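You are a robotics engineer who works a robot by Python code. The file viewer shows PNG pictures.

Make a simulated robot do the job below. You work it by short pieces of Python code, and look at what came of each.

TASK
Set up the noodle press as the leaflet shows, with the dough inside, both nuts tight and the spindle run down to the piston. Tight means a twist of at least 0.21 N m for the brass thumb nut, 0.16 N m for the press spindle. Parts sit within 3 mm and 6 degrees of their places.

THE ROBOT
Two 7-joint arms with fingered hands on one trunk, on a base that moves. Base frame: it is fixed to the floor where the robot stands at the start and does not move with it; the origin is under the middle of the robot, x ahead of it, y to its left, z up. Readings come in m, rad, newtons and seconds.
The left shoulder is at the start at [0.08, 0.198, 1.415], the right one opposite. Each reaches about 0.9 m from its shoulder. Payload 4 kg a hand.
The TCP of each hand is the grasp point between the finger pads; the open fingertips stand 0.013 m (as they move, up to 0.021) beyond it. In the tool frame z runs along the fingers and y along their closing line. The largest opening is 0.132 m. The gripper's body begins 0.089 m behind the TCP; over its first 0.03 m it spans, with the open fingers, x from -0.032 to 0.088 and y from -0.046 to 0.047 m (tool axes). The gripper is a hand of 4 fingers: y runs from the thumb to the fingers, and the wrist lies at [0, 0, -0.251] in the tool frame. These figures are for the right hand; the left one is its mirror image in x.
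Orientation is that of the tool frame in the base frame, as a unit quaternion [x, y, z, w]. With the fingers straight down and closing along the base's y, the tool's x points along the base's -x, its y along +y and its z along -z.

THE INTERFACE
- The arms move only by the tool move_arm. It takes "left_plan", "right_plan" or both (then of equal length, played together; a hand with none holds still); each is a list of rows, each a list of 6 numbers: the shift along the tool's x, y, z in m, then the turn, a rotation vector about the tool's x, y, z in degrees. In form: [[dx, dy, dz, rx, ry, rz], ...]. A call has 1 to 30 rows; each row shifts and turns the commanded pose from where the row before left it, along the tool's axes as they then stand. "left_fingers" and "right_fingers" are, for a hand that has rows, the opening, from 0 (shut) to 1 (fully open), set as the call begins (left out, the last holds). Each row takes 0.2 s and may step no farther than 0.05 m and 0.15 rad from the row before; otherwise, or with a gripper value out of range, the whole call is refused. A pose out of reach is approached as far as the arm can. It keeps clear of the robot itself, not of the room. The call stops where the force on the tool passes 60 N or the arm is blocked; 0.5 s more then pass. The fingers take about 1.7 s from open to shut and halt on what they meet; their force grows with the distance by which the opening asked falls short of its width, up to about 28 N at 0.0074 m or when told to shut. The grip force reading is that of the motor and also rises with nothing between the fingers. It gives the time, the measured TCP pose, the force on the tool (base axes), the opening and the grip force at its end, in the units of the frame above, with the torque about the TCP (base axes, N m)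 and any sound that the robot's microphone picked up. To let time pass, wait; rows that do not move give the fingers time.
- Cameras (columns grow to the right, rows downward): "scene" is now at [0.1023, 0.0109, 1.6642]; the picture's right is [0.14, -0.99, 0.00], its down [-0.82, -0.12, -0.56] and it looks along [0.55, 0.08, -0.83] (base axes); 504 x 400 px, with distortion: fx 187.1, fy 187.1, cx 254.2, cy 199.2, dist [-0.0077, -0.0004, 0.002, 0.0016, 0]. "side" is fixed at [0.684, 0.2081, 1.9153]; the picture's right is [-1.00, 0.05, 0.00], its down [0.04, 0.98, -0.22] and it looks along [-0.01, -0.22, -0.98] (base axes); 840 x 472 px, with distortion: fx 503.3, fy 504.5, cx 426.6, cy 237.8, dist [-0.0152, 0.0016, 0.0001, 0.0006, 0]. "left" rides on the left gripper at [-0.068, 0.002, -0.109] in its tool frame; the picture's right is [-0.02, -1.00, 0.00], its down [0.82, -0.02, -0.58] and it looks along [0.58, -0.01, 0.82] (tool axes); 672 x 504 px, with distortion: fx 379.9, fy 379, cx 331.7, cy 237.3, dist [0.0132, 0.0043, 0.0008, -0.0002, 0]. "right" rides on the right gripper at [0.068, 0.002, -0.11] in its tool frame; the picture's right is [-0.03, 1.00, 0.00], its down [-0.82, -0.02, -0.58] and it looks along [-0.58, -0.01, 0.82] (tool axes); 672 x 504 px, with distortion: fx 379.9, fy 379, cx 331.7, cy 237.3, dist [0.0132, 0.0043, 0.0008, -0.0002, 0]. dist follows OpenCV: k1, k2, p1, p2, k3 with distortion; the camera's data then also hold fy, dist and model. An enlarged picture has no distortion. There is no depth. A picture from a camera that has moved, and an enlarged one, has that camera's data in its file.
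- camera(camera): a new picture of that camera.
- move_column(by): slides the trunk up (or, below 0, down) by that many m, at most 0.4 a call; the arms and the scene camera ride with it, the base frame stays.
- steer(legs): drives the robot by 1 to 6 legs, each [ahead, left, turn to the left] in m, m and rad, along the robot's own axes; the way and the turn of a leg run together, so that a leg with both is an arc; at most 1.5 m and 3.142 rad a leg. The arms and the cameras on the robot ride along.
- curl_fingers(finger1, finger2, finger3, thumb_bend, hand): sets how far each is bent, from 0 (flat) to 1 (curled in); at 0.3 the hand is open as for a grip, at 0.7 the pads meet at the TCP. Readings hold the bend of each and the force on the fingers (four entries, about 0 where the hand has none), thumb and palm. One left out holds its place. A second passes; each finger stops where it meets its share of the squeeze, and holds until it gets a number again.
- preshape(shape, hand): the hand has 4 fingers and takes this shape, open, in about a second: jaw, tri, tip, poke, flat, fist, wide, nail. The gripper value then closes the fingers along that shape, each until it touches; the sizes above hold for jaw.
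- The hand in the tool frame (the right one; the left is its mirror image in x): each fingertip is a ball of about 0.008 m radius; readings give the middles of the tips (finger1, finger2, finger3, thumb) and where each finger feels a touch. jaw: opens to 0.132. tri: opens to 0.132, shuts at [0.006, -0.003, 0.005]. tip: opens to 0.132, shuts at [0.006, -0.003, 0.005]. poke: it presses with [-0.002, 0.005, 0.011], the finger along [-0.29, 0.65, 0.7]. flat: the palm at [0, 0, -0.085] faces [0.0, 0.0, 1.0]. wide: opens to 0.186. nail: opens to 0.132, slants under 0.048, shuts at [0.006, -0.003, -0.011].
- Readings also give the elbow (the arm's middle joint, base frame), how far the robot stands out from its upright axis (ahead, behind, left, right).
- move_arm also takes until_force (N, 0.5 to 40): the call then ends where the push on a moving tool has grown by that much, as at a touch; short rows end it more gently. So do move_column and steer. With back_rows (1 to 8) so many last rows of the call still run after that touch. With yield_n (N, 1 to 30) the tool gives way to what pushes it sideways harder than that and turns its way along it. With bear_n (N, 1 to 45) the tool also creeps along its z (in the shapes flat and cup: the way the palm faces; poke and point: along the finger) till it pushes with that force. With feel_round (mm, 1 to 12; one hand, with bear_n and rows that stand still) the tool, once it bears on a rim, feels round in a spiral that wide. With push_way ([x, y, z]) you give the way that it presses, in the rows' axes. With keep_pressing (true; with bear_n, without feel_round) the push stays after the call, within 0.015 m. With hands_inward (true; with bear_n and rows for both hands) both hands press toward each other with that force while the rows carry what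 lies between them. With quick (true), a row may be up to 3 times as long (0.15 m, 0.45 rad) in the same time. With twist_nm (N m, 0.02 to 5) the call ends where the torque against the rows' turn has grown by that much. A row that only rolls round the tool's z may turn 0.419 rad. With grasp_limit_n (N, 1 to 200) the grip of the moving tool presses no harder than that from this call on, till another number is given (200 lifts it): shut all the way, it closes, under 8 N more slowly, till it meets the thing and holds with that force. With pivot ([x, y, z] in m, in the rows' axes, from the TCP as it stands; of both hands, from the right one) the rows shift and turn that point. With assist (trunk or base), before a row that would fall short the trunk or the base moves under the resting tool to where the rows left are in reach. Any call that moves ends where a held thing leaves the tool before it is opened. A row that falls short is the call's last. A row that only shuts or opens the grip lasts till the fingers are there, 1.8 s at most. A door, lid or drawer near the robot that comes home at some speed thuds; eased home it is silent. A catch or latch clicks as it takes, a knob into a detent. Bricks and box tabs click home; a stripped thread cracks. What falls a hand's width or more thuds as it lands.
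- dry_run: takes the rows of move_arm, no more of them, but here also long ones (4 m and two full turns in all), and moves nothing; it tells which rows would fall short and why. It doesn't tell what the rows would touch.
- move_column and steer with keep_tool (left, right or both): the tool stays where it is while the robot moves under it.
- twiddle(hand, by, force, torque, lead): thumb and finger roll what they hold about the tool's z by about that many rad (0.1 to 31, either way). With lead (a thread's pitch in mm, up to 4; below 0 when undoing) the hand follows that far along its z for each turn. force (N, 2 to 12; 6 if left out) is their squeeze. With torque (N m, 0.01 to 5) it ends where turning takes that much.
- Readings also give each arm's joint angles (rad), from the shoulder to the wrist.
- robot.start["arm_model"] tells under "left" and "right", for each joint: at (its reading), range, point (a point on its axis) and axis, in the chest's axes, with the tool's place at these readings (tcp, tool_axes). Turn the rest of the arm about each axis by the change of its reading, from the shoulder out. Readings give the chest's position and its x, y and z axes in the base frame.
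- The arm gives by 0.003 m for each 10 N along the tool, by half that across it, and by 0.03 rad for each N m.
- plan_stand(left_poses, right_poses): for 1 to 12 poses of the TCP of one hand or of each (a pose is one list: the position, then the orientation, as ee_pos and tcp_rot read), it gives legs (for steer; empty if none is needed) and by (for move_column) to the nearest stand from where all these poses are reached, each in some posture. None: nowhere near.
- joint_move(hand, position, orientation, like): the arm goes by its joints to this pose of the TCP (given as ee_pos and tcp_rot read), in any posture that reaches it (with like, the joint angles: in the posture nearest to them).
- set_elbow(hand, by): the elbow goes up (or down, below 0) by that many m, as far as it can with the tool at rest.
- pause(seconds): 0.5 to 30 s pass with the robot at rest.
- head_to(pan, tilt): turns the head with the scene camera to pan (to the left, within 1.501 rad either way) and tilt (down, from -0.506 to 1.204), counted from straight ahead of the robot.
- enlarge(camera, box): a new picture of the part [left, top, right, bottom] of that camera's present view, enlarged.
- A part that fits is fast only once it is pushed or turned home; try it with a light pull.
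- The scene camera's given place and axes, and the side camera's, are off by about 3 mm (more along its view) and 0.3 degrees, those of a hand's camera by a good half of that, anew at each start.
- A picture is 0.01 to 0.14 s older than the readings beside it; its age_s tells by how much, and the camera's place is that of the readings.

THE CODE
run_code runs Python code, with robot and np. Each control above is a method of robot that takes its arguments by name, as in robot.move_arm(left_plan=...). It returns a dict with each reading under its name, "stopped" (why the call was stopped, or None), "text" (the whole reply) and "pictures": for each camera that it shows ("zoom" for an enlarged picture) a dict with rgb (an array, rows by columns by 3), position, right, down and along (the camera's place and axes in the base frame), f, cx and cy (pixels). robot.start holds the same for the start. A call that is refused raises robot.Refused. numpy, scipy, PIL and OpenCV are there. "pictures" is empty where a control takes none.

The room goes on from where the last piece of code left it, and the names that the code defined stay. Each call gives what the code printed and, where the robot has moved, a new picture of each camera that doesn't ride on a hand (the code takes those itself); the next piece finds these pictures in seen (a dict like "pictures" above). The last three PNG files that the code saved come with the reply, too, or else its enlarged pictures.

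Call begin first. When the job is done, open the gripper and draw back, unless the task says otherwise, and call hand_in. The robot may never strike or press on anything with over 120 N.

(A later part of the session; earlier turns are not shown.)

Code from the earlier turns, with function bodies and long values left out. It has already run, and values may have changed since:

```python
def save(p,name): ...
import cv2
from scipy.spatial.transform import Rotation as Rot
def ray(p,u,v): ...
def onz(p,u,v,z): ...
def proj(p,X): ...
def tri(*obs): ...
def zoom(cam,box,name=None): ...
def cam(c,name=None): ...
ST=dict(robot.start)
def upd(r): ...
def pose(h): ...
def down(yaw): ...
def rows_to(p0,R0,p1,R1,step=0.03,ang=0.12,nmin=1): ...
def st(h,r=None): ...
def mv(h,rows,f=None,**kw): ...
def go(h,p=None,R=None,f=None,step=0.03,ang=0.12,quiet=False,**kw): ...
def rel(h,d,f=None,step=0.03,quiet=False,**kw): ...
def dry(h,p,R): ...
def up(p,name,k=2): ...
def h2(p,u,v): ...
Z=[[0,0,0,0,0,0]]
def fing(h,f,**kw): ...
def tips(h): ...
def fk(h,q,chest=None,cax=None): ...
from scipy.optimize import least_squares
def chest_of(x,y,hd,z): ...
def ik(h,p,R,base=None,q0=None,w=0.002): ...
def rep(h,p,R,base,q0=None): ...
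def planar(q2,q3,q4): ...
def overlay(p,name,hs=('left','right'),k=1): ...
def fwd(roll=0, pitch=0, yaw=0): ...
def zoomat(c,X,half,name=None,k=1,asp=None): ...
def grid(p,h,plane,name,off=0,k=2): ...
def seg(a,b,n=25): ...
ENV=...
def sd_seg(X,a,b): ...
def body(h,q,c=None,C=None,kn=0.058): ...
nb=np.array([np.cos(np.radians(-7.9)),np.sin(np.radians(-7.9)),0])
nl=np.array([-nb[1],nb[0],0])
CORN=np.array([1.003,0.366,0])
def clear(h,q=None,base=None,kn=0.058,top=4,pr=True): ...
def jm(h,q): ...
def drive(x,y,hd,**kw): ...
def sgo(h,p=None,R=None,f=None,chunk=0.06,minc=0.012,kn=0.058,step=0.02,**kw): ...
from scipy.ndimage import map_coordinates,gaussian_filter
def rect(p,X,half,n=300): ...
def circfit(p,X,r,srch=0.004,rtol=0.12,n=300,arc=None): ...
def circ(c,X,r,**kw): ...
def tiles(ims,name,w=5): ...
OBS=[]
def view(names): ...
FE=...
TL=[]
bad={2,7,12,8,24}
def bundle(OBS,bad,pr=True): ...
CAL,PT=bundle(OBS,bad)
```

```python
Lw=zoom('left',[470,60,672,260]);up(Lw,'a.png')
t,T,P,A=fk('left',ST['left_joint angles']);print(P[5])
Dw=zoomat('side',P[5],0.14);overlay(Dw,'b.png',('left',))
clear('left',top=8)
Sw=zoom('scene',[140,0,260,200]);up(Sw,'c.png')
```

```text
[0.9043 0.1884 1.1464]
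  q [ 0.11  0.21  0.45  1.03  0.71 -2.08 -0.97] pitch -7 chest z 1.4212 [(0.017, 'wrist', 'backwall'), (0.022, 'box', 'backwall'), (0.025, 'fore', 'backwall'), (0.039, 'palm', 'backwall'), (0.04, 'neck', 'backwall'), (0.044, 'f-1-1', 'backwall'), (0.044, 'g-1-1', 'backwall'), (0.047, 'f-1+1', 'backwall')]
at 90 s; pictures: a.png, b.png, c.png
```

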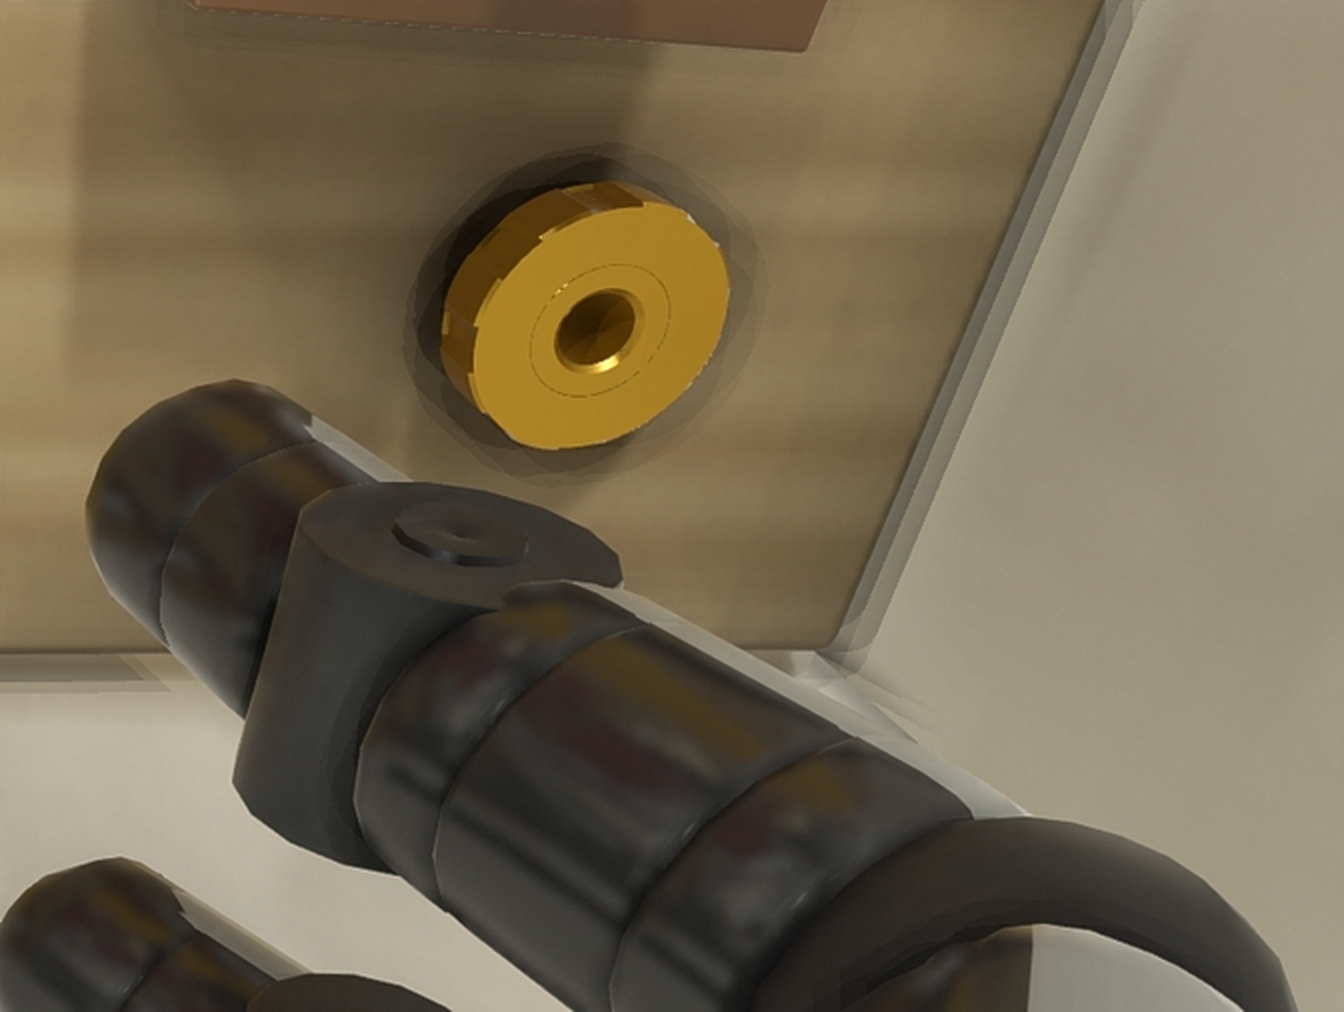

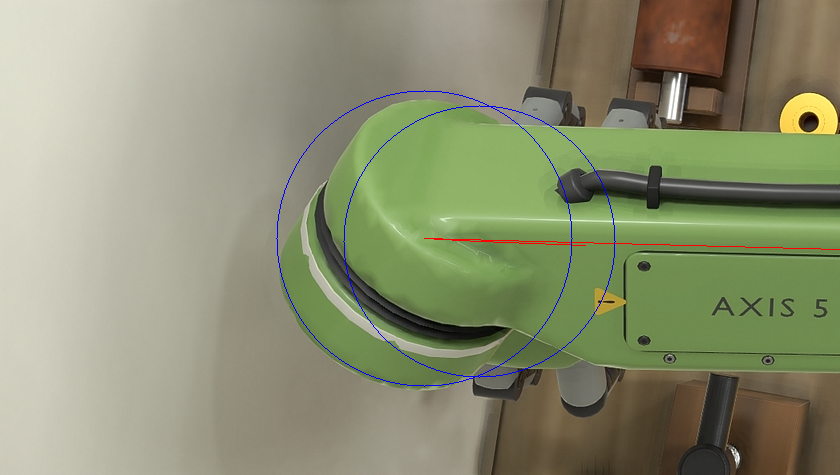

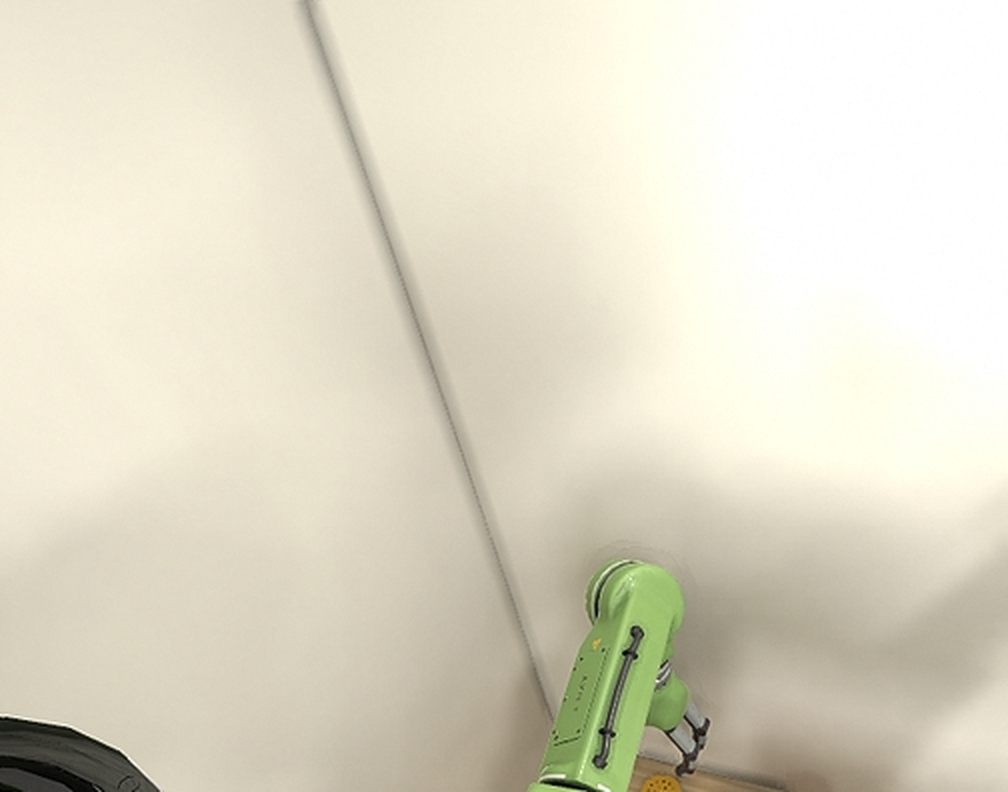

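```python
for uv in [(60,653),(825,648),(1100,5)]:
    X=onz(*h2(Lw,*uv),0.759);print(X,(CORN-X)@nb,(CORN-X)@nl)
print('die to edge',(onz(*h2(Lw,60,653),0.759)-PT['die'])@nb)
def corr(p,h='left'):
    t,R=pose(h);q=dict(p);Rc=Rot.from_rotvec(R.apply(CAL[3:]))
    q['position']=np.array(p['position'])+R.apply(CAL[:3])
    for k in ('right','down','along'): q[k]=Rc.apply(p[k])
    return q
_zoom=zoom;_cam=cam
def zoom(c,box,name=None):
    p=_zoom(c,box,name);return corr(p) if c=='left' else p
def cam(c,name=None):
    p=_cam(c,name);return corr(p) if c=='left' else p
sgo('left',[0.911,0.1912,0.80],down(170),kn=0.06,chunk=0.025,minc=0.006)
o=circ('left',PT['die'],0.029);print(o[:2]);save(o[2],'a.png');cam('left','b.png')
```

```text
[0.9767 0.2507 0.759 ] 0.010256206018299546 0.11778390625377563
[0.9917 0.3585 0.759 ] 0.010155185871058599 0.00896489395288537
[0.9081 0.3708 0.759 ] 0.09461773553508432 0.008243658653018519
die to edge 0.05614549741033059
left t 93.0 p [0.9123 0.1918 0.8004] yaw 170.1 z [ 0. -0. -1.] F [0.1, 0.1, -0.5] M [0.02, -0.03, -0.02] gap 0.0654 grip 0.0 stop None
  q [ 0.11  0.4   0.19  0.8   0.5  -1.65 -1.18] pitch 11 chest z 1.4211 [(0.01, 'wrist', 'backwall'), (0.015, 'box', 'backwall'), (0.018, 'fore', 'backwall'), (0.021, 'elbow', 'studL')]
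(array([0.9098, 0.191 , 0.768 ]), np.float64(0.029307664307741312))
at 93 s; pictures: scene, side, a.png, b.png
```

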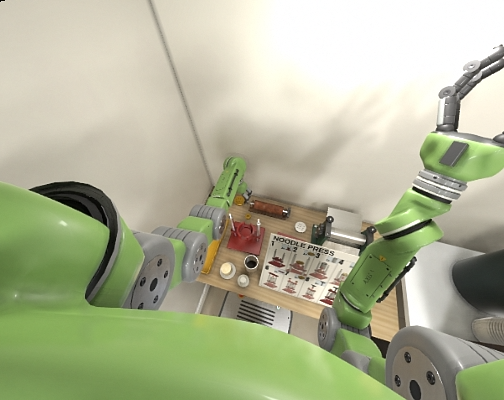

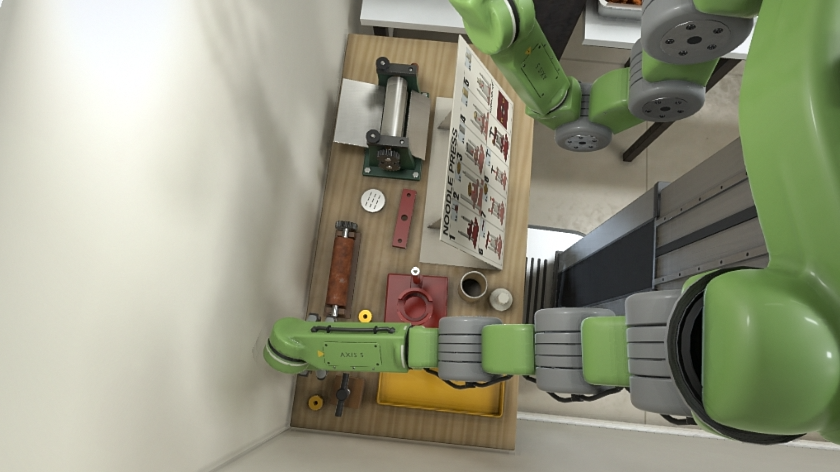

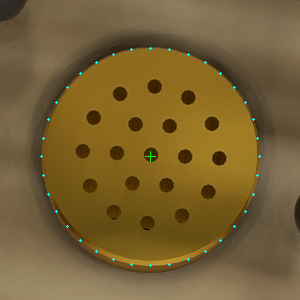

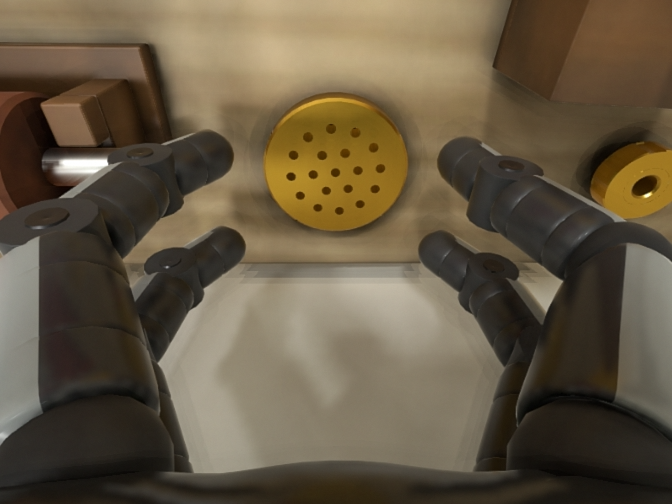

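```python
print(ST['left_elbow'],ST['trunk travel left (down, up)'])
r=upd(robot.set_elbow(hand='left',by=0.06));print(ST['left_elbow'],r['stopped']);st('left');clear('left',top=7)
print([l for l in r['text'].split('\n') if ':' not in l[:30] or 'elbow' in l])
q,e,_,_=ik('left',np.array([0.910,0.191,0.771]),down(170));clear('left',q,top=7)
```

```text
[0.6193, 0.2096, 1.1485] [-0.831, 0.009]
[0.6418, 0.2114, 1.2039] None
left t 94.3 p [0.9123 0.1917 0.8007] yaw 170.1 z [ 0.002 -0.    -1.   ] F [0.5, -0.2, 0.1] M [-0.01, 0.03, 0.0] gap 0.0654 grip 0.0 stop None
  q [ 0.11  0.34  0.59  0.25  0.4  -1.39 -1.28] pitch 23 chest z 1.4325 [(0.012, 'wrist', 'backwall'), (0.016, 'box', 'backwall'), (0.02, 'fore', 'backwall'), (0.033, 'palm', 'backwall'), (0.034, 'f+1-1', 'handle'), (0.034, 'f+1-1', 'hub'), (0.034, 'g+1-1', 'hub')]
['left_elbow: [0.6418, 0.2114, 1.2039]', 'right_elbow: [0.3883, -0.1702, 1.1021]']
  q [ 0.11  0.5   0.35  0.23  0.35 -1.26 -1.33] pitch 29 chest z 1.4325 [(0.012, 'wrist', 'backwall'), (0.017, 'box', 'backwall'), (0.02, 'fore', 'backwall'), (0.033, 'f+1-1', 'hub'), (0.034, 'cam', 'handle'), (0.034, 'g+1-1', 'hub'), (0.034, 'palm', 'backwall')]
at 94 s; pictures: scene, side
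```

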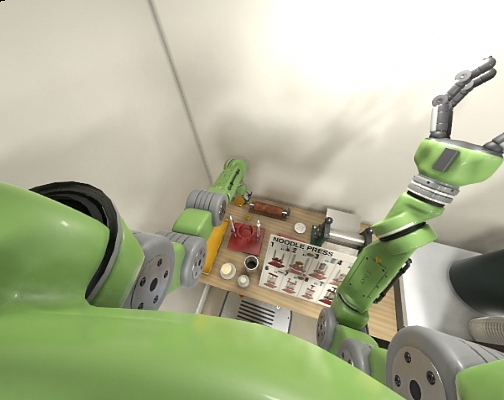

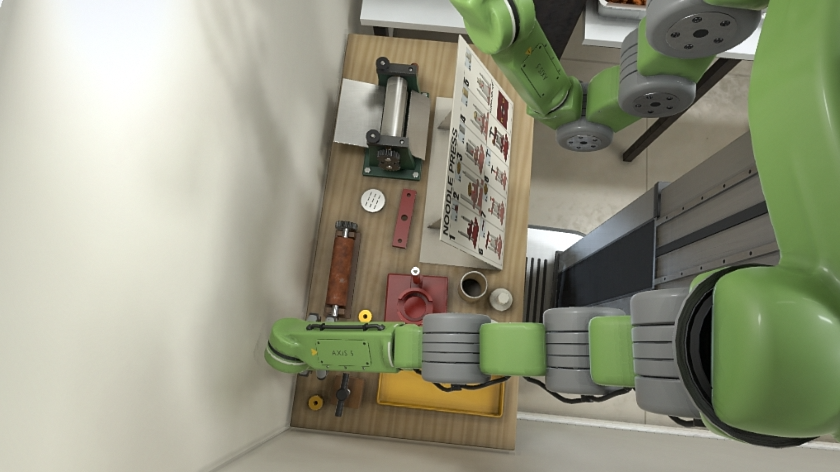

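```python
sgo('left',[0.910,0.191,0.782],down(170),kn=0.06,minc=0.006)
r=rel('left',[0,0,-0.016],step=0.002,until_force=2.5)
clear('left');tips('left');print([l for l in r['text'].split('\n') if 'touch' in l or 'stop' in l])
cam('left','a.png')
```

```text
left t 95.7 p [0.9094 0.1896 0.7829] yaw 169.7 z [-0.002  0.    -1.   ] F [-0.1, -0.2, 0.6] M [0.0, -0.03, -0.02] gap 0.0654 grip 0.1 stop None
  q [ 0.11  0.39  0.46  0.29  0.38 -1.35 -1.3 ] pitch 24 chest z 1.4331 [(0.013, 'wrist', 'backwall'), (0.018, 'box', 'backwall'), (0.021, 'fore', 'backwall'), (0.032, 'f+1-1', 'hub')]
left t 97.4 p [0.9098 0.1883 0.7758] yaw 169.7 z [ 0. -0. -1.] F [-0.3, -0.7, -0.2] M [-0.01, 0.01, 0.03] gap 0.0657 grip 0.0 stop stopped in row 6 (left hand): the force on the tool changed by as much as was asked; the commanded pose now lies on the row's line, as far along as the tool got
  q [ 0.11  0.44  0.39  0.28  0.37 -1.31 -1.32] pitch 26 chest z 1.433 [(0.012, 'wrist', 'backwall'), (0.016, 'box', 'backwall'), (0.02, 'fore', 'backwall'), (0.033, 'palm', 'backwall')]
jaw gap 0.0657 bend [0.5, 0.5, 0.5, 0.5] tips [[-0.0182, 0.041, 0.0052], [0.0182, 0.0416, 0.005], [0.0178, -0.0412, 0.005], [-0.0186, -0.0405, 0.0053]] ff [0.1, 0.0, 0.0, 0.0, 0.0, 0.1]
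["stopped in row 6 (left hand): the force on the tool changed by as much as was asked; the commanded pose now lies on the row's line, as far along as the tool got"]
at 97 s; pictures: scene, side, a.png
```

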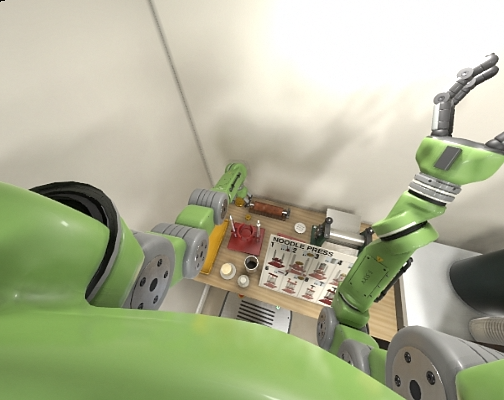

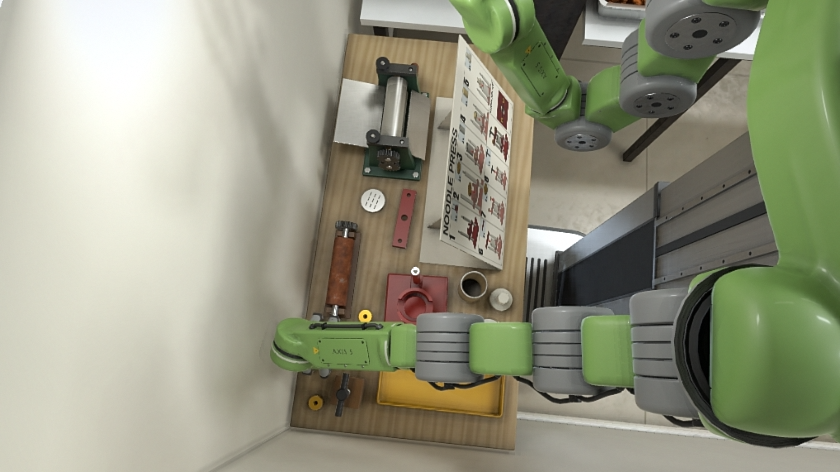

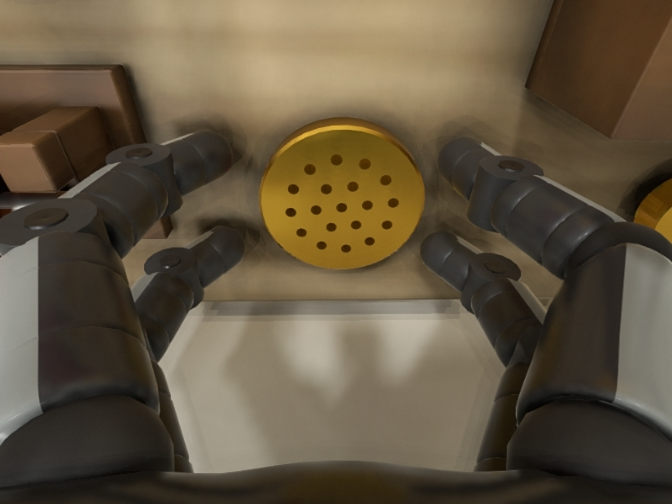

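```python
def step(h,d,n=1,f=None,hold=0,**kw):
    p,R=pose(h);v=R.inv().apply(np.array(d,float))/n
    r=mv(h,[[float(x) for x in v]+[0,0,0]]*n+Z*hold,f,**kw);st(h);return r
def extra(r):
    keys=('time','left_','right_','trunk','robot x','stands','chest','head')
    for l in r['text'].split('\n'):
        if not l.startswith(keys): print('   >',l)
step('left',[0,0.002,0])
r=mv('left',Z*3,0.0,grasp_limit_n=10,bear_n=1.5);st('left');tips('left');extra(r)
r=step('left',[0,0,0.005],n=3,hold=3);tips('left');extra(r)
up(zoom('left',[170,70,510,325]),'a.png')
```

```text
left t 98.5 p [0.9093 0.1919 0.778 ] yaw 169.7 z [ 0. -0. -1.] F [0.2, -0.1, 0.3] M [0.02, -0.03, 0.01] gap 0.0657 grip 0.0 stop None
left t 100.6 p [0.9107 0.1921 0.7808] yaw 169.7 z [ 0.002 -0.    -1.   ] F [-0.9, -0.3, 4.3] M [0.09, 0.06, 0.0] gap 0.037 grip 9.8 stop None
jaw gap 0.037 bend [0.6, 0.6, 0.59, 0.59] tips [[-0.0178, 0.0251, 0.0047], [0.0176, 0.0257, 0.0057], [0.0177, -0.027, 0.0042], [-0.0194, -0.0242, 0.0037]] ff [6.2, 5.7, 6.3, 0.0, 5.9, 0.0]
   > left joints allow a turn about the tool's z of: [1.745, -4.363]
left t 102.0 p [0.9085 0.1911 0.7837] yaw 169.7 z [-0.    -0.002 -1.   ] F [-0.2, 0.6, -1.8] M [0.05, -0.01, 0.01] gap 0.0362 grip 10.2 stop None
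jaw gap 0.0362 bend [0.6, 0.6, 0.58, 0.59] tips [[-0.0174, 0.0232, 0.0055], [0.0176, 0.0257, 0.0057], [0.0177, -0.027, 0.0042], [-0.0194, -0.0242, 0.0037]] ff [7.3, 7.3, 8.2, 0.1, 6.6, 0.1]
   > left joints allow a turn about the tool's z of: [1.745, -4.363]
at 102 s; pictures: scene, side, a.png
```

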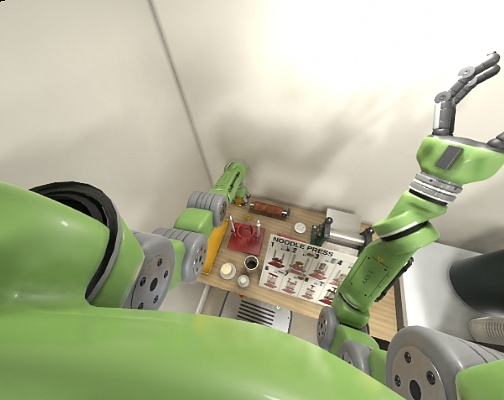

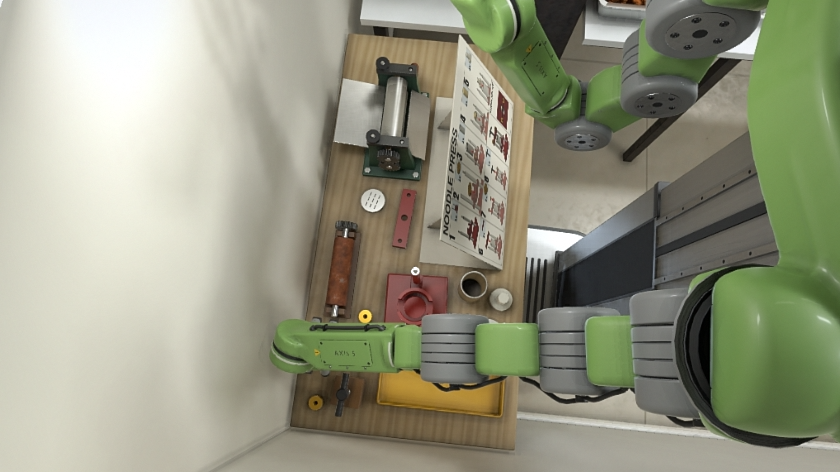

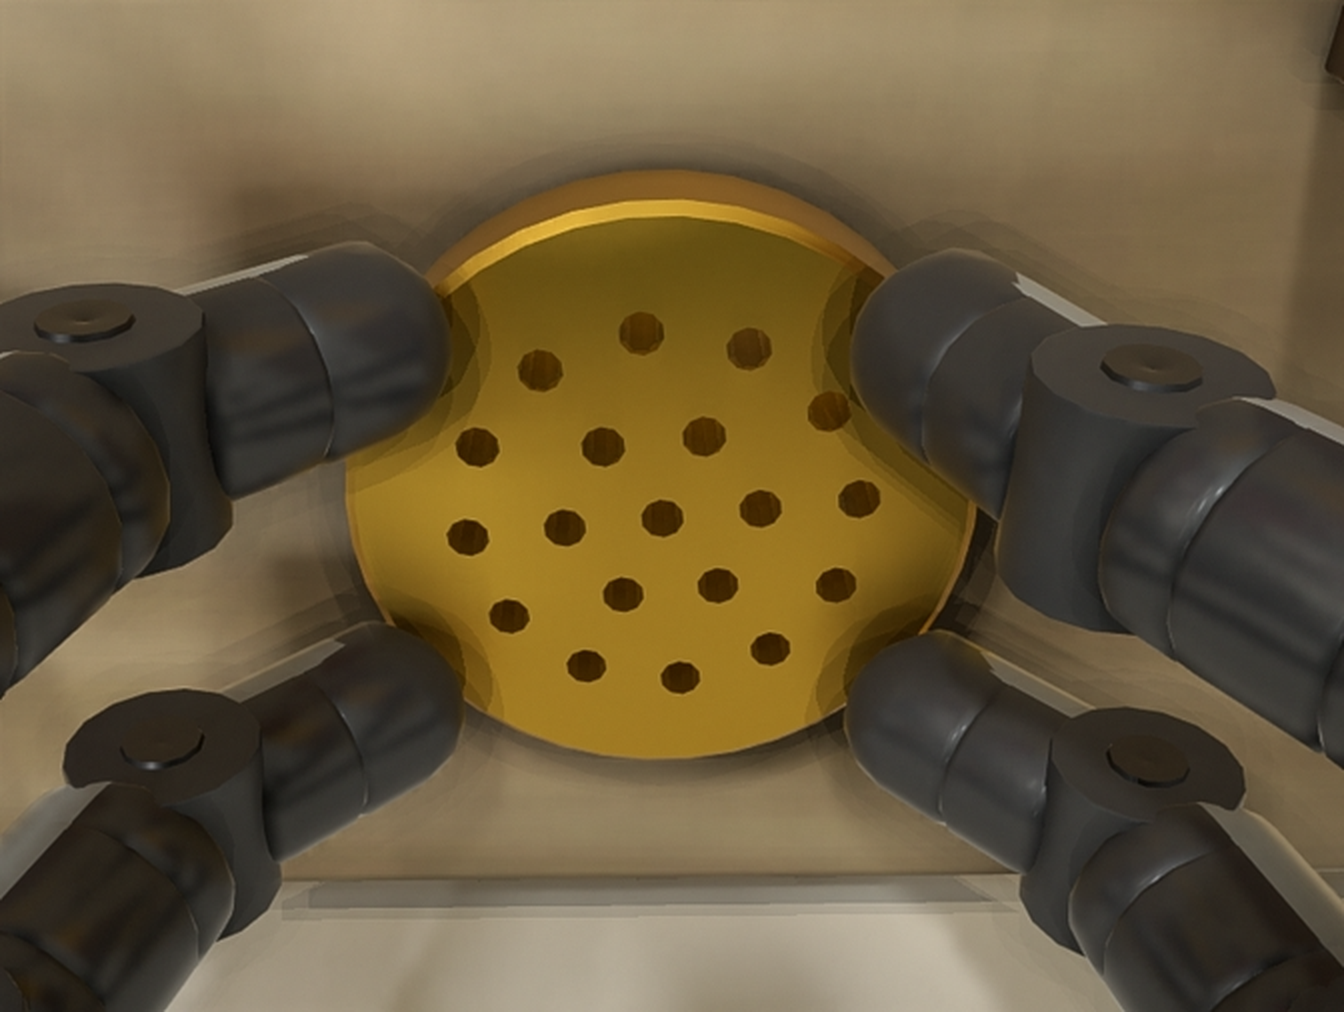

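```python
def die_pose(p=None,h='left',pr=True):
    p=zoom('left',[230,100,450,290]) if p is None else p
    g=gaussian_filter(p['rgb'][...,0].astype(float),1.0);bg=cv2.medianBlur(p['rgb'][...,0],71).astype(float)
    m=((g<0.68*bg)&(p['rgb'][...,0].astype(int)-p['rgb'][...,2]>15)).astype(np.uint8)
    n,lab,stt,cen=cv2.connectedComponentsWithStats(m)
    k=(p['f']/900)**2
    pts=np.array([cen[i] for i in range(1,n) if 150*k<stt[i,4]<900*k and stt[i,4]>0.62*stt[i,2]*stt[i,3] and 0.6<stt[i,2]/stt[i,3]<1.6])
    t,R=pose(h);M=np.array([[0,0,0]]+[[0.0092*np.cos(a),0.0092*np.sin(a),0] for a in np.arange(6)*np.pi/3]+[[0.0184*np.cos(a),0.0184*np.sin(a),0] for a in np.arange(12)*np.pi/6])
    best=None;c0=onz(p,*pts.mean(0),t[2]-0.012)
    for a0 in np.radians([0,15,30,45]):
        def f(x):
            uv=proj(p,Rot.from_rotvec([x[3],x[4],0]).apply(Rot.from_euler('z',x[5]).apply(M))+x[:3])
            d=pts[:,None]-uv[None];j=np.argmin((d**2).sum(2),1);return d[np.arange(len(pts)),j].ravel()
        s=least_squares(f,np.r_[c0,0,0,a0],loss='soft_l1',x_scale=[.001]*3+[.05]*3)
        if best is None or s.cost<best.cost: best=s
    x=best.x;nrm=Rot.from_rotvec([x[3],x[4],0]).apply([0,0,1])
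    if pr: print('die top',x[:3],'in tool',R.inv().apply(x[:3]-t),'tilt deg',np.degrees(x[3:5]).round(1),'n',len(pts),'rms',round(float(np.sqrt(np.mean(best.fun**2))),2))
    return x[:3],nrm
die_pose()
r=upd(robot.pause(seconds=1));st('left')
```

```text
die top [0.9095 0.1944 0.7697] in tool [ 0.0004 -0.0035  0.014 ] tilt deg [-0.6 -0.9] n 16 rms 0.38
left t 103.0 p [0.9085 0.191  0.7837] yaw 169.7 z [-0.    -0.002 -1.   ] F [0.1, -0.7, -2.3] M [-0.03, 0.01, 0.0] gap 0.0362 grip 10.1 stop None
at 103 s; pictures: scene, side, 189_zoom.png
```

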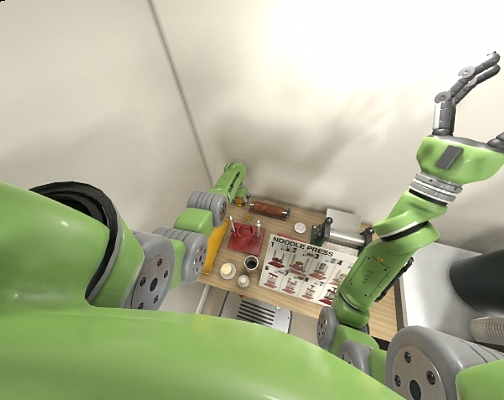

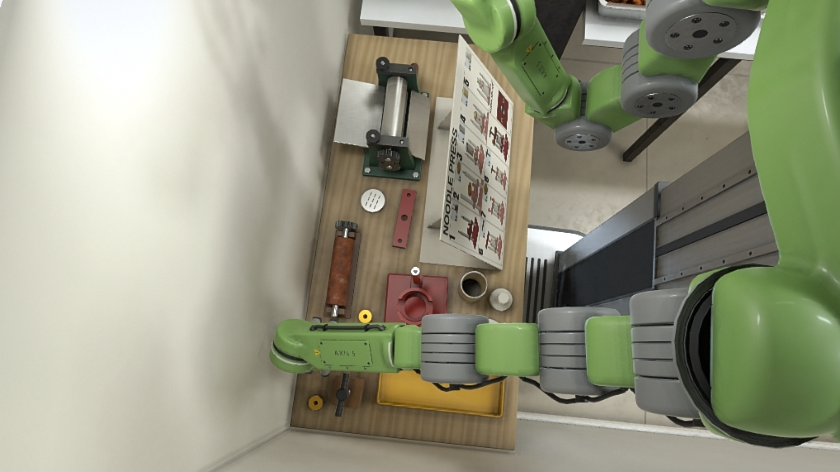

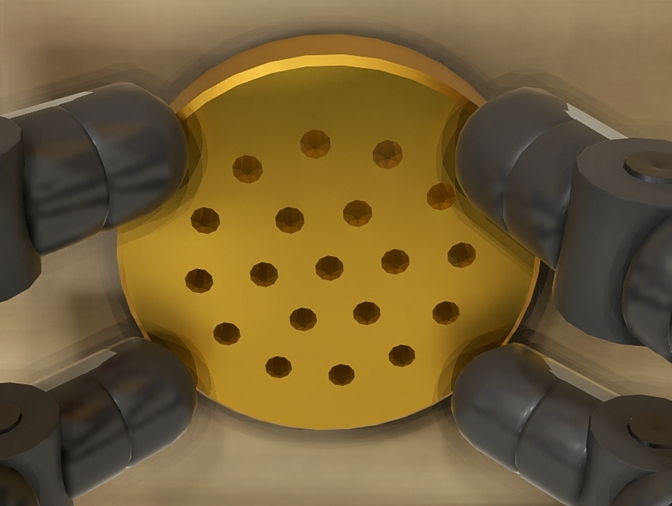

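```python
print(np.array([o['R'].inv().apply(o['o']-o['t']) for o in OBS[::4]]))
t,R=pose('left')
p=_zoom('left',[170,70,510,325]);print(R.inv().apply(p['position']-t),R.inv().apply(p['right']),R.inv().apply(p['along']))
im=cv2.resize(p['rgb'],None,fx=2,fy=2,interpolation=cv2.INTER_CUBIC)
for pp,col in ((p,(255,0,0)),(corr(p),(0,255,0))):
    for tp in ST['left_fingertips']:
        X=t+R.apply(tp);uv=(proj(pp,X)+.5)*2;cv2.circle(im,(int(uv[0]),int(uv[1])),int(2*0.008*p['f']/((X-pp['position'])@pp['along'])),col,1)
save(im,'a.png')
```

```text
[[-0.0685  0.0027 -0.1099]
 [-0.0685  0.0027 -0.1099]
 [-0.0692  0.0018 -0.1114]
 [-0.0677  0.0022 -0.1116]
 [-0.0689  0.0019 -0.1082]
 [-0.0693  0.002  -0.1099]
 [-0.0692  0.0014 -0.1098]]
[-0.0692 -0.0003 -0.1089] [-0.0257 -0.9997 -0.0011] [ 0.5776 -0.0158  0.8162]
at 103 s; pictures: a.png
```

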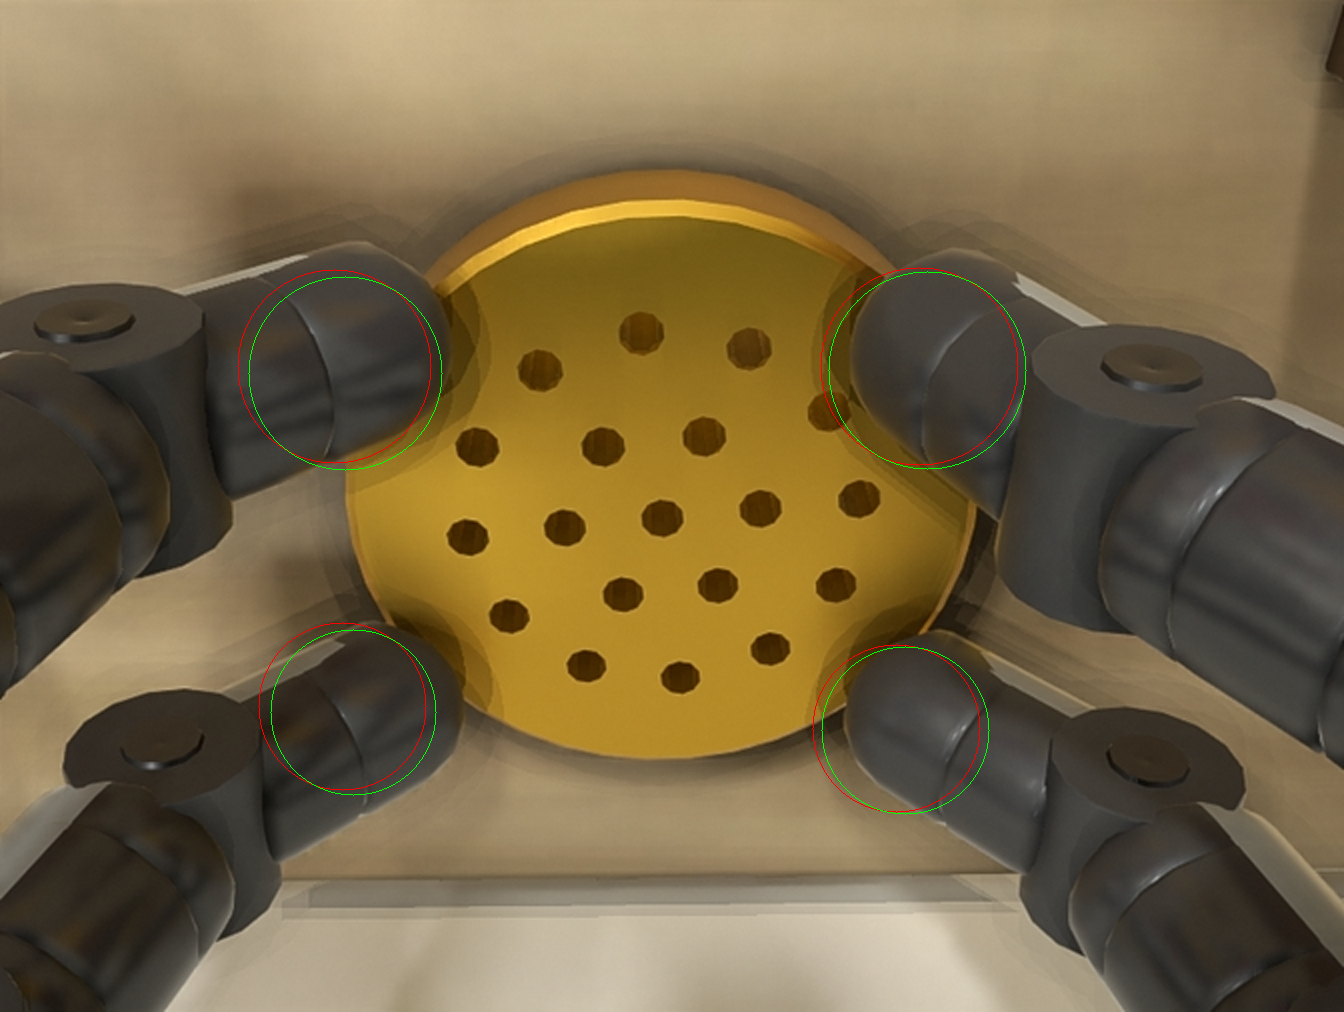

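```python
CT=[]
def cam_in_tool_sample(h='left'):
    t,R=pose(h);p=_cam(h);return np.r_[R.inv().apply(p['position']-t),R.inv().apply(p['right']),R.inv().apply(p['down']),R.inv().apply(p['along'])]
# fixed mount in the tool frame
pos0=np.mean([o['R'].inv().apply(o['o']-o['t']) for o in OBS],0);print(pos0)
p0=robot.start['pictures'].keys()
Rm=np.array([[-0.0235,-0.9997,-0.0012],[0.8167,-0.018,-0.5767],[0.5768,-0.015,0.8168]]);U,_,Vt=np.linalg.svd(Rm);Rm=U@Vt
Rm=Rot.from_rotvec(CAL[3:]).apply(Rm);POS=pos0+CAL[:3]
def tp(p):
    q=dict(p);q['position']=POS;q['right'],q['down'],q['along']=Rm;return q
def lev(p,h='left'):  # picture placed by the TCP reading and the fixed mount
    t,R=pose(h);q=dict(p);q['position']=t+R.apply(POS);q['right'],q['down'],q['along']=R.apply(Rm);return q
def zoom(c,box,name=None):
    p=_zoom(c,box,name);return lev(p) if c=='left' else p
def cam(c,name=None):
    p=_cam(c,name);return lev(p) if c=='left' else p
die_pose()
r=upd(robot.curl_fingers(hand='left',finger2=0.40,thumb_bend=0.40));st('left');tips('left');extra(r)
r=upd(robot.pause(seconds=1));st('left');tips('left')
die_pose()
up(zoom('left',[170,70,510,325]),'a.png')
```

```text
[-0.0688  0.002  -0.1102]
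die top [0.9094 0.1919 0.771 ] in tool [ 0.0007 -0.0011  0.0127] tilt deg [-0.6 -0.9] n 16 rms 0.38
left t 104.3 p [0.9094 0.1908 0.784 ] yaw 169.7 z [-0.    -0.002 -1.   ] F [-0.2, -0.7, -0.1] M [-0.02, -0.01, 0.0] gap 0.057 grip 0.0 stop None
fingers gap 0.057 bend [0.67, 0.47, 0.65, 0.43] tips [[-0.0185, 0.0152, 0.0017], [0.018, 0.0464, 0.0072], [0.0182, -0.0173, 0.0019], [-0.0178, -0.0567, 0.0049]] ff [0.1, 0.0, 0.1, 0.0, 0.0, 0.0]
left t 105.3 p [0.9094 0.1908 0.7839] yaw 169.7 z [-0.    -0.002 -1.   ] F [-0.2, 0.0, -0.1] M [0.0, -0.03, -0.06] gap 0.0591 grip 0.2 stop None
fingers gap 0.0591 bend [0.67, 0.4, 0.65, 0.41] tips [[-0.0185, 0.0152, 0.0017], [0.0174, 0.0573, 0.0058], [0.0182, -0.0173, 0.0019], [-0.0193, -0.0603, 0.005]] ff [0.1, 0.0, 0.0, 0.1, 0.1, 0.0]
die top [0.909  0.1908 0.7679] in tool [-0.0004  0.      0.016 ] tilt deg [-1.1 -0.8] n 14 rms 0.33
at 105 s; pictures: scene, side, a.png
```

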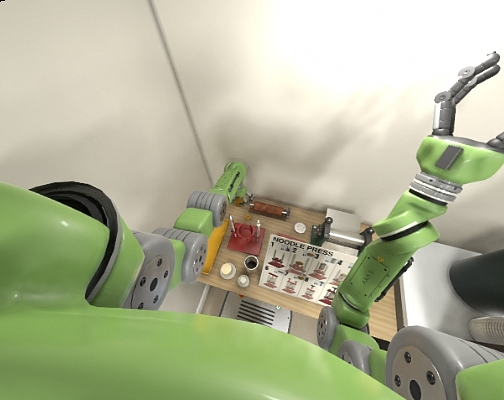

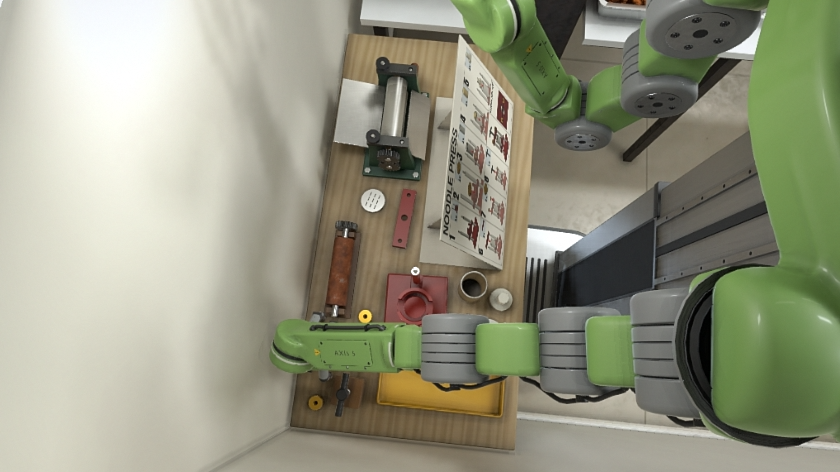

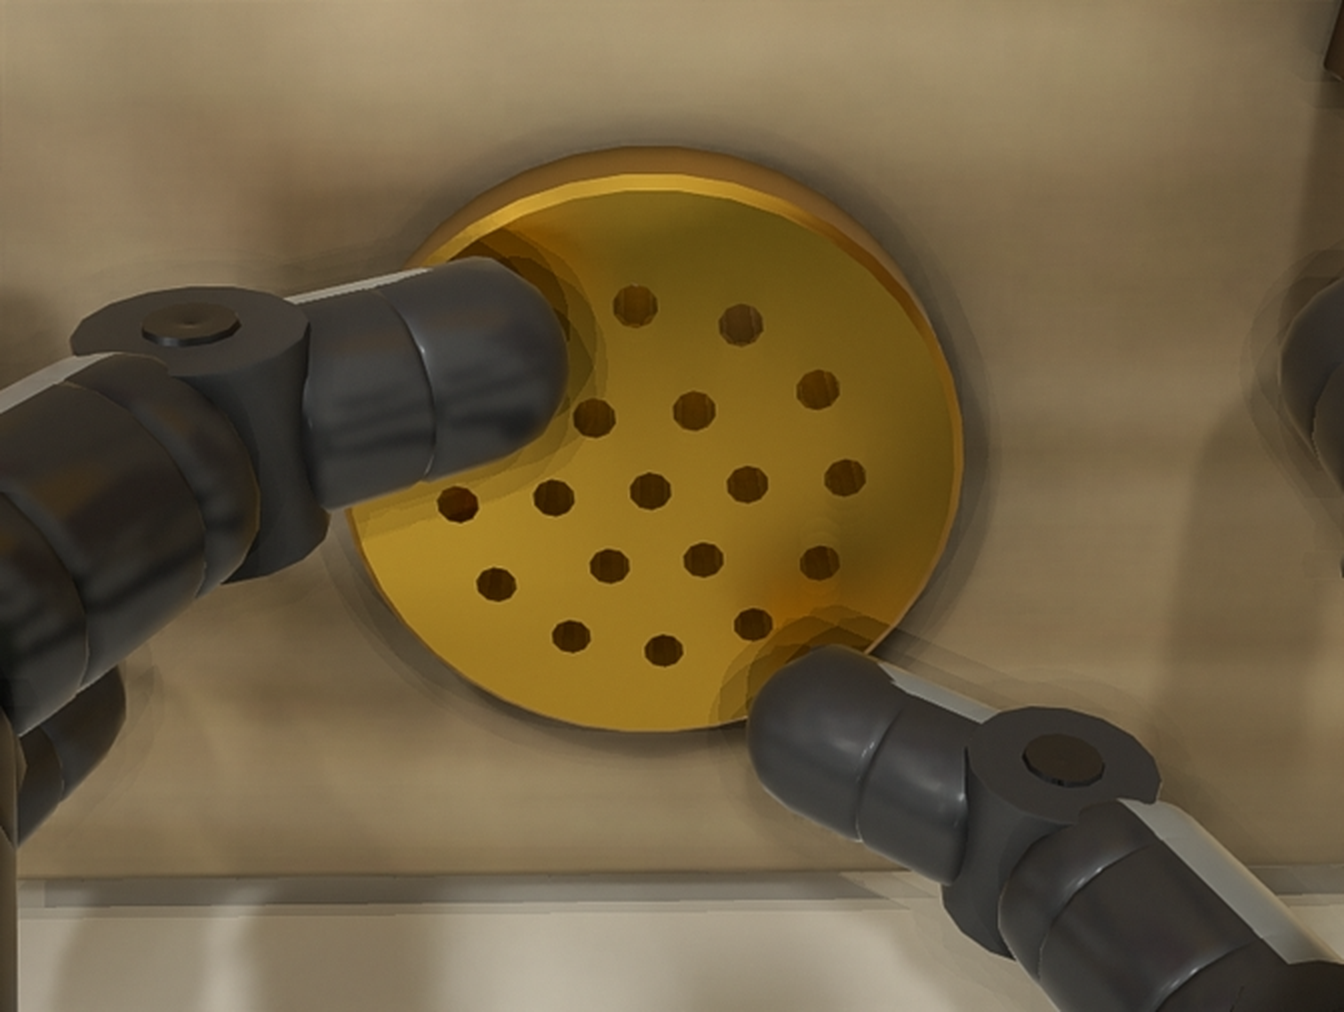

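```python
r=upd(robot.curl_fingers(hand='left',finger1=0.5,finger3=0.5,finger2=0.42,thumb_bend=0.42));upd(robot.pause(seconds=0.5));tips('left')
X,_=die_pose()
t,R=pose('left');step('left',[X[0]-t[0],X[1]-t[1],-0.004],n=2)
r=step('left',[0,0,-0.012],n=12,until_force=3);extra(r)
r=upd(robot.pause(seconds=0.7));st('left');tips('left');die_pose();clear('left')
```

```text
fingers gap 0.0806 bend [0.5, 0.42, 0.5, 0.44] tips [[-0.0184, 0.0402, 0.0061], [0.0171, 0.0545, 0.0046], [0.0185, -0.0418, 0.0045], [-0.0194, -0.0544, 0.0058]] ff [0.0, 0.1, 0.1, 0.0, 0.0, 0.0]
die top [0.9089 0.1908 0.7682] in tool [-0.0005  0.0001  0.0157] tilt deg [-0.2 -0.5] n 15 rms 0.31
left t 107.7 p [0.9095 0.1907 0.779 ] yaw 169.7 z [-0.    -0.002 -1.   ] F [-0.4, -0.6, 0.6] M [-0.01, 0.04, 0.0] gap 0.0809 grip 0.0 stop None
left t 109.7 p [0.9108 0.1907 0.7748] yaw 169.7 z [-0.    -0.002 -1.   ] F [-0.6, 0.2, 0.3] M [-0.01, -0.03, 0.0] gap 0.0817 grip 0.1 stop stopped in row 8 (left hand): the force on the tool changed by as much as was asked; the commanded pose now lies on the row's line, as far along as the tool got
   > left joints allow a turn about the tool's z of: [1.745, -4.363]
   > stopped in row 8 (left hand): the force on the tool changed by as much as was asked; the commanded pose now lies on the row's line, as far along as the tool got
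left t 110.4 p [0.9099 0.1913 0.7775] yaw 169.7 z [-0.    -0.002 -1.   ] F [0.9, 0.2, 0.3] M [0.04, 0.02, -0.01] gap 0.0806 grip 0.0 stop None
fingers gap 0.0806 bend [0.5, 0.42, 0.5, 0.44] tips [[-0.0171, 0.0409, 0.005], [0.0171, 0.0545, 0.0046], [0.0185, -0.0418, 0.0045], [-0.0194, -0.0544, 0.0058]] ff [0.0, 0.0, 0.0, 0.0, 0.0, 0.1]
die top [0.9087 0.1913 0.7692] in tool [-0.0012  0.0002  0.0083] tilt deg [-0.2 -0.6] n 15 rms 0.41
  q [ 0.11  0.43  0.41  0.28  0.37 -1.32 -1.32] pitch 26 chest z 1.433 [(0.014, 'wrist', 'backwall'), (0.019, 'box', 'backwall'), (0.022, 'fore', 'backwall'), (0.032, 'f+1-1', 'handle')]
at 110 s; pictures: scene, side, 201_zoom.png, 205_zoom.png
```

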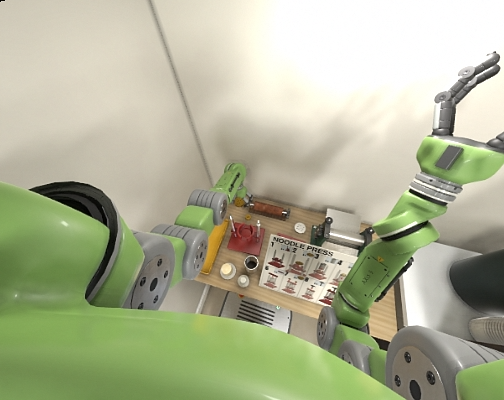

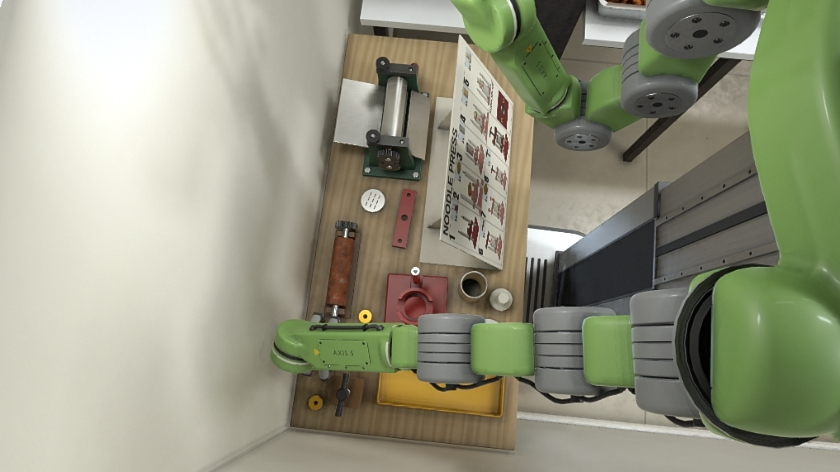

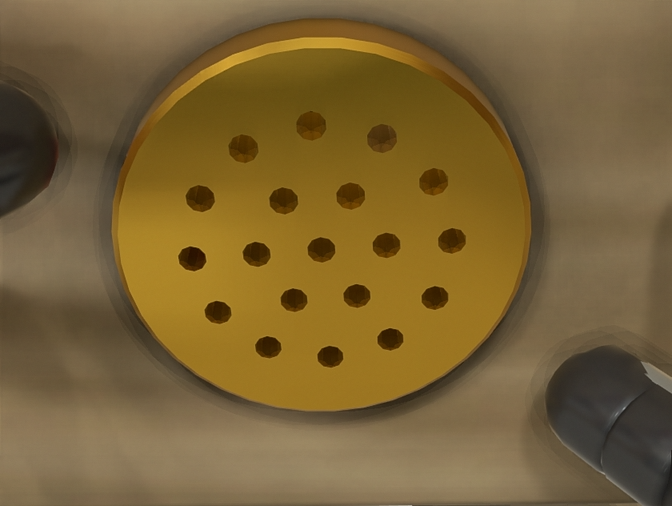

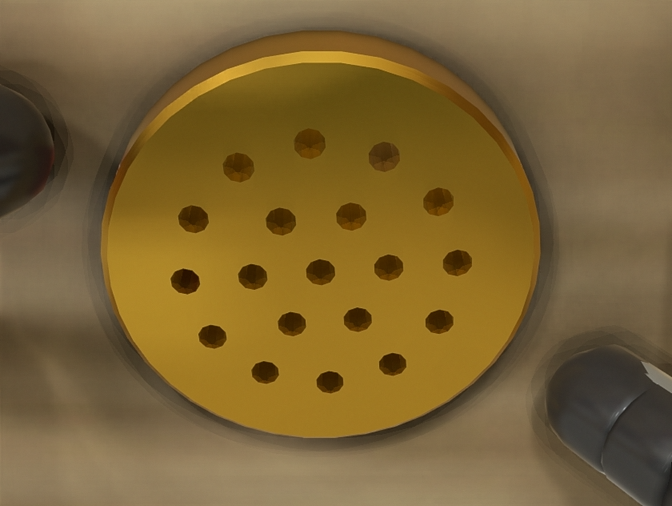

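```python
step('left',[-0.001,0,-0.002],hold=3);die_pose()
r=upd(robot.curl_fingers(hand='left',finger1=0.68,finger3=0.68));st('left');tips('left');extra(r)
r=upd(robot.pause(seconds=1));st('left');tips('left');die_pose()
r=step('left',[0,0,0.005],n=3,hold=4);tips('left');extra(r);die_pose()
up(zoom('left',[170,70,510,325]),'a.png')
```

```text
left t 111.2 p [0.9085 0.1912 0.7743] yaw 169.7 z [-0.    -0.002 -1.   ] F [-0.2, 0.3, 0.2] M [0.02, 0.01, 0.03] gap 0.0806 grip 0.0 stop None
die top [0.908  0.1915 0.7679] in tool [-0.0005 -0.0002  0.0064] tilt deg [-0.2 -0.5] n 15 rms 0.38
left t 112.5 p [0.9097 0.1919 0.7762] yaw 169.8 z [ 0.002 -0.    -1.   ] F [-0.3, -0.8, 5.8] M [-0.06, 0.07, 0.01] gap 0.0737 grip 2.6 stop None
fingers gap 0.0737 bend [0.54, 0.42, 0.52, 0.44] tips [[-0.0188, 0.0336, 0.0076], [0.0171, 0.0545, 0.0046], [0.0182, -0.0358, 0.0078], [-0.0194, -0.0544, 0.0058]] ff [3.9, 0.1, 2.2, 0.0, 0.0, 0.0]
left t 113.5 p [0.9097 0.1916 0.7762] yaw 169.9 z [ 0.002 -0.    -1.   ] F [-0.5, 0.0, 4.7] M [-0.02, 0.02, 0.05] gap 0.0734 grip 2.8 stop None
fingers gap 0.0734 bend [0.54, 0.42, 0.53, 0.44] tips [[-0.0183, 0.0335, 0.008], [0.0171, 0.0545, 0.0046], [0.0182, -0.0358, 0.0078], [-0.0194, -0.0544, 0.0058]] ff [2.6, 0.1, 2.8, 0.0, 0.0, 0.0]
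die top [0.9088 0.1921 0.7674] in tool [-0.001  -0.0003  0.0088] tilt deg [-0.2 -0.7] n 15 rms 0.37
left t 114.6 p [0.9083 0.1927 0.779 ] yaw 169.9 z [ 0. -0. -1.] F [-0.2, -0.1, 0.3] M [0.0, -0.01, 0.03] gap 0.0716 grip 0.1 stop stopped in row 4 (left hand): the held thing left the tool; the commanded pose is now the measured one
fingers gap 0.0716 bend [0.55, 0.42, 0.54, 0.44] tips [[-0.0179, 0.031, 0.0079], [0.0171, 0.0545, 0.0046], [0.0182, -0.0341, 0.0075], [-0.0194, -0.0544, 0.0058]] ff [0.0, 0.0, 0.0, 0.0, 0.0, 0.0]
   > left joints allow a turn about the tool's z of: [1.745, -4.363]
   > stopped in row 4 (left hand): the held thing left the tool; the commanded pose is now the measured one
die top [0.9082 0.1923 0.7687] in tool [-0.      0.0004  0.0103] tilt deg [ 0.1 -0.7] n 16 rms 0.4
at 115 s; pictures: scene, side, a.png
```

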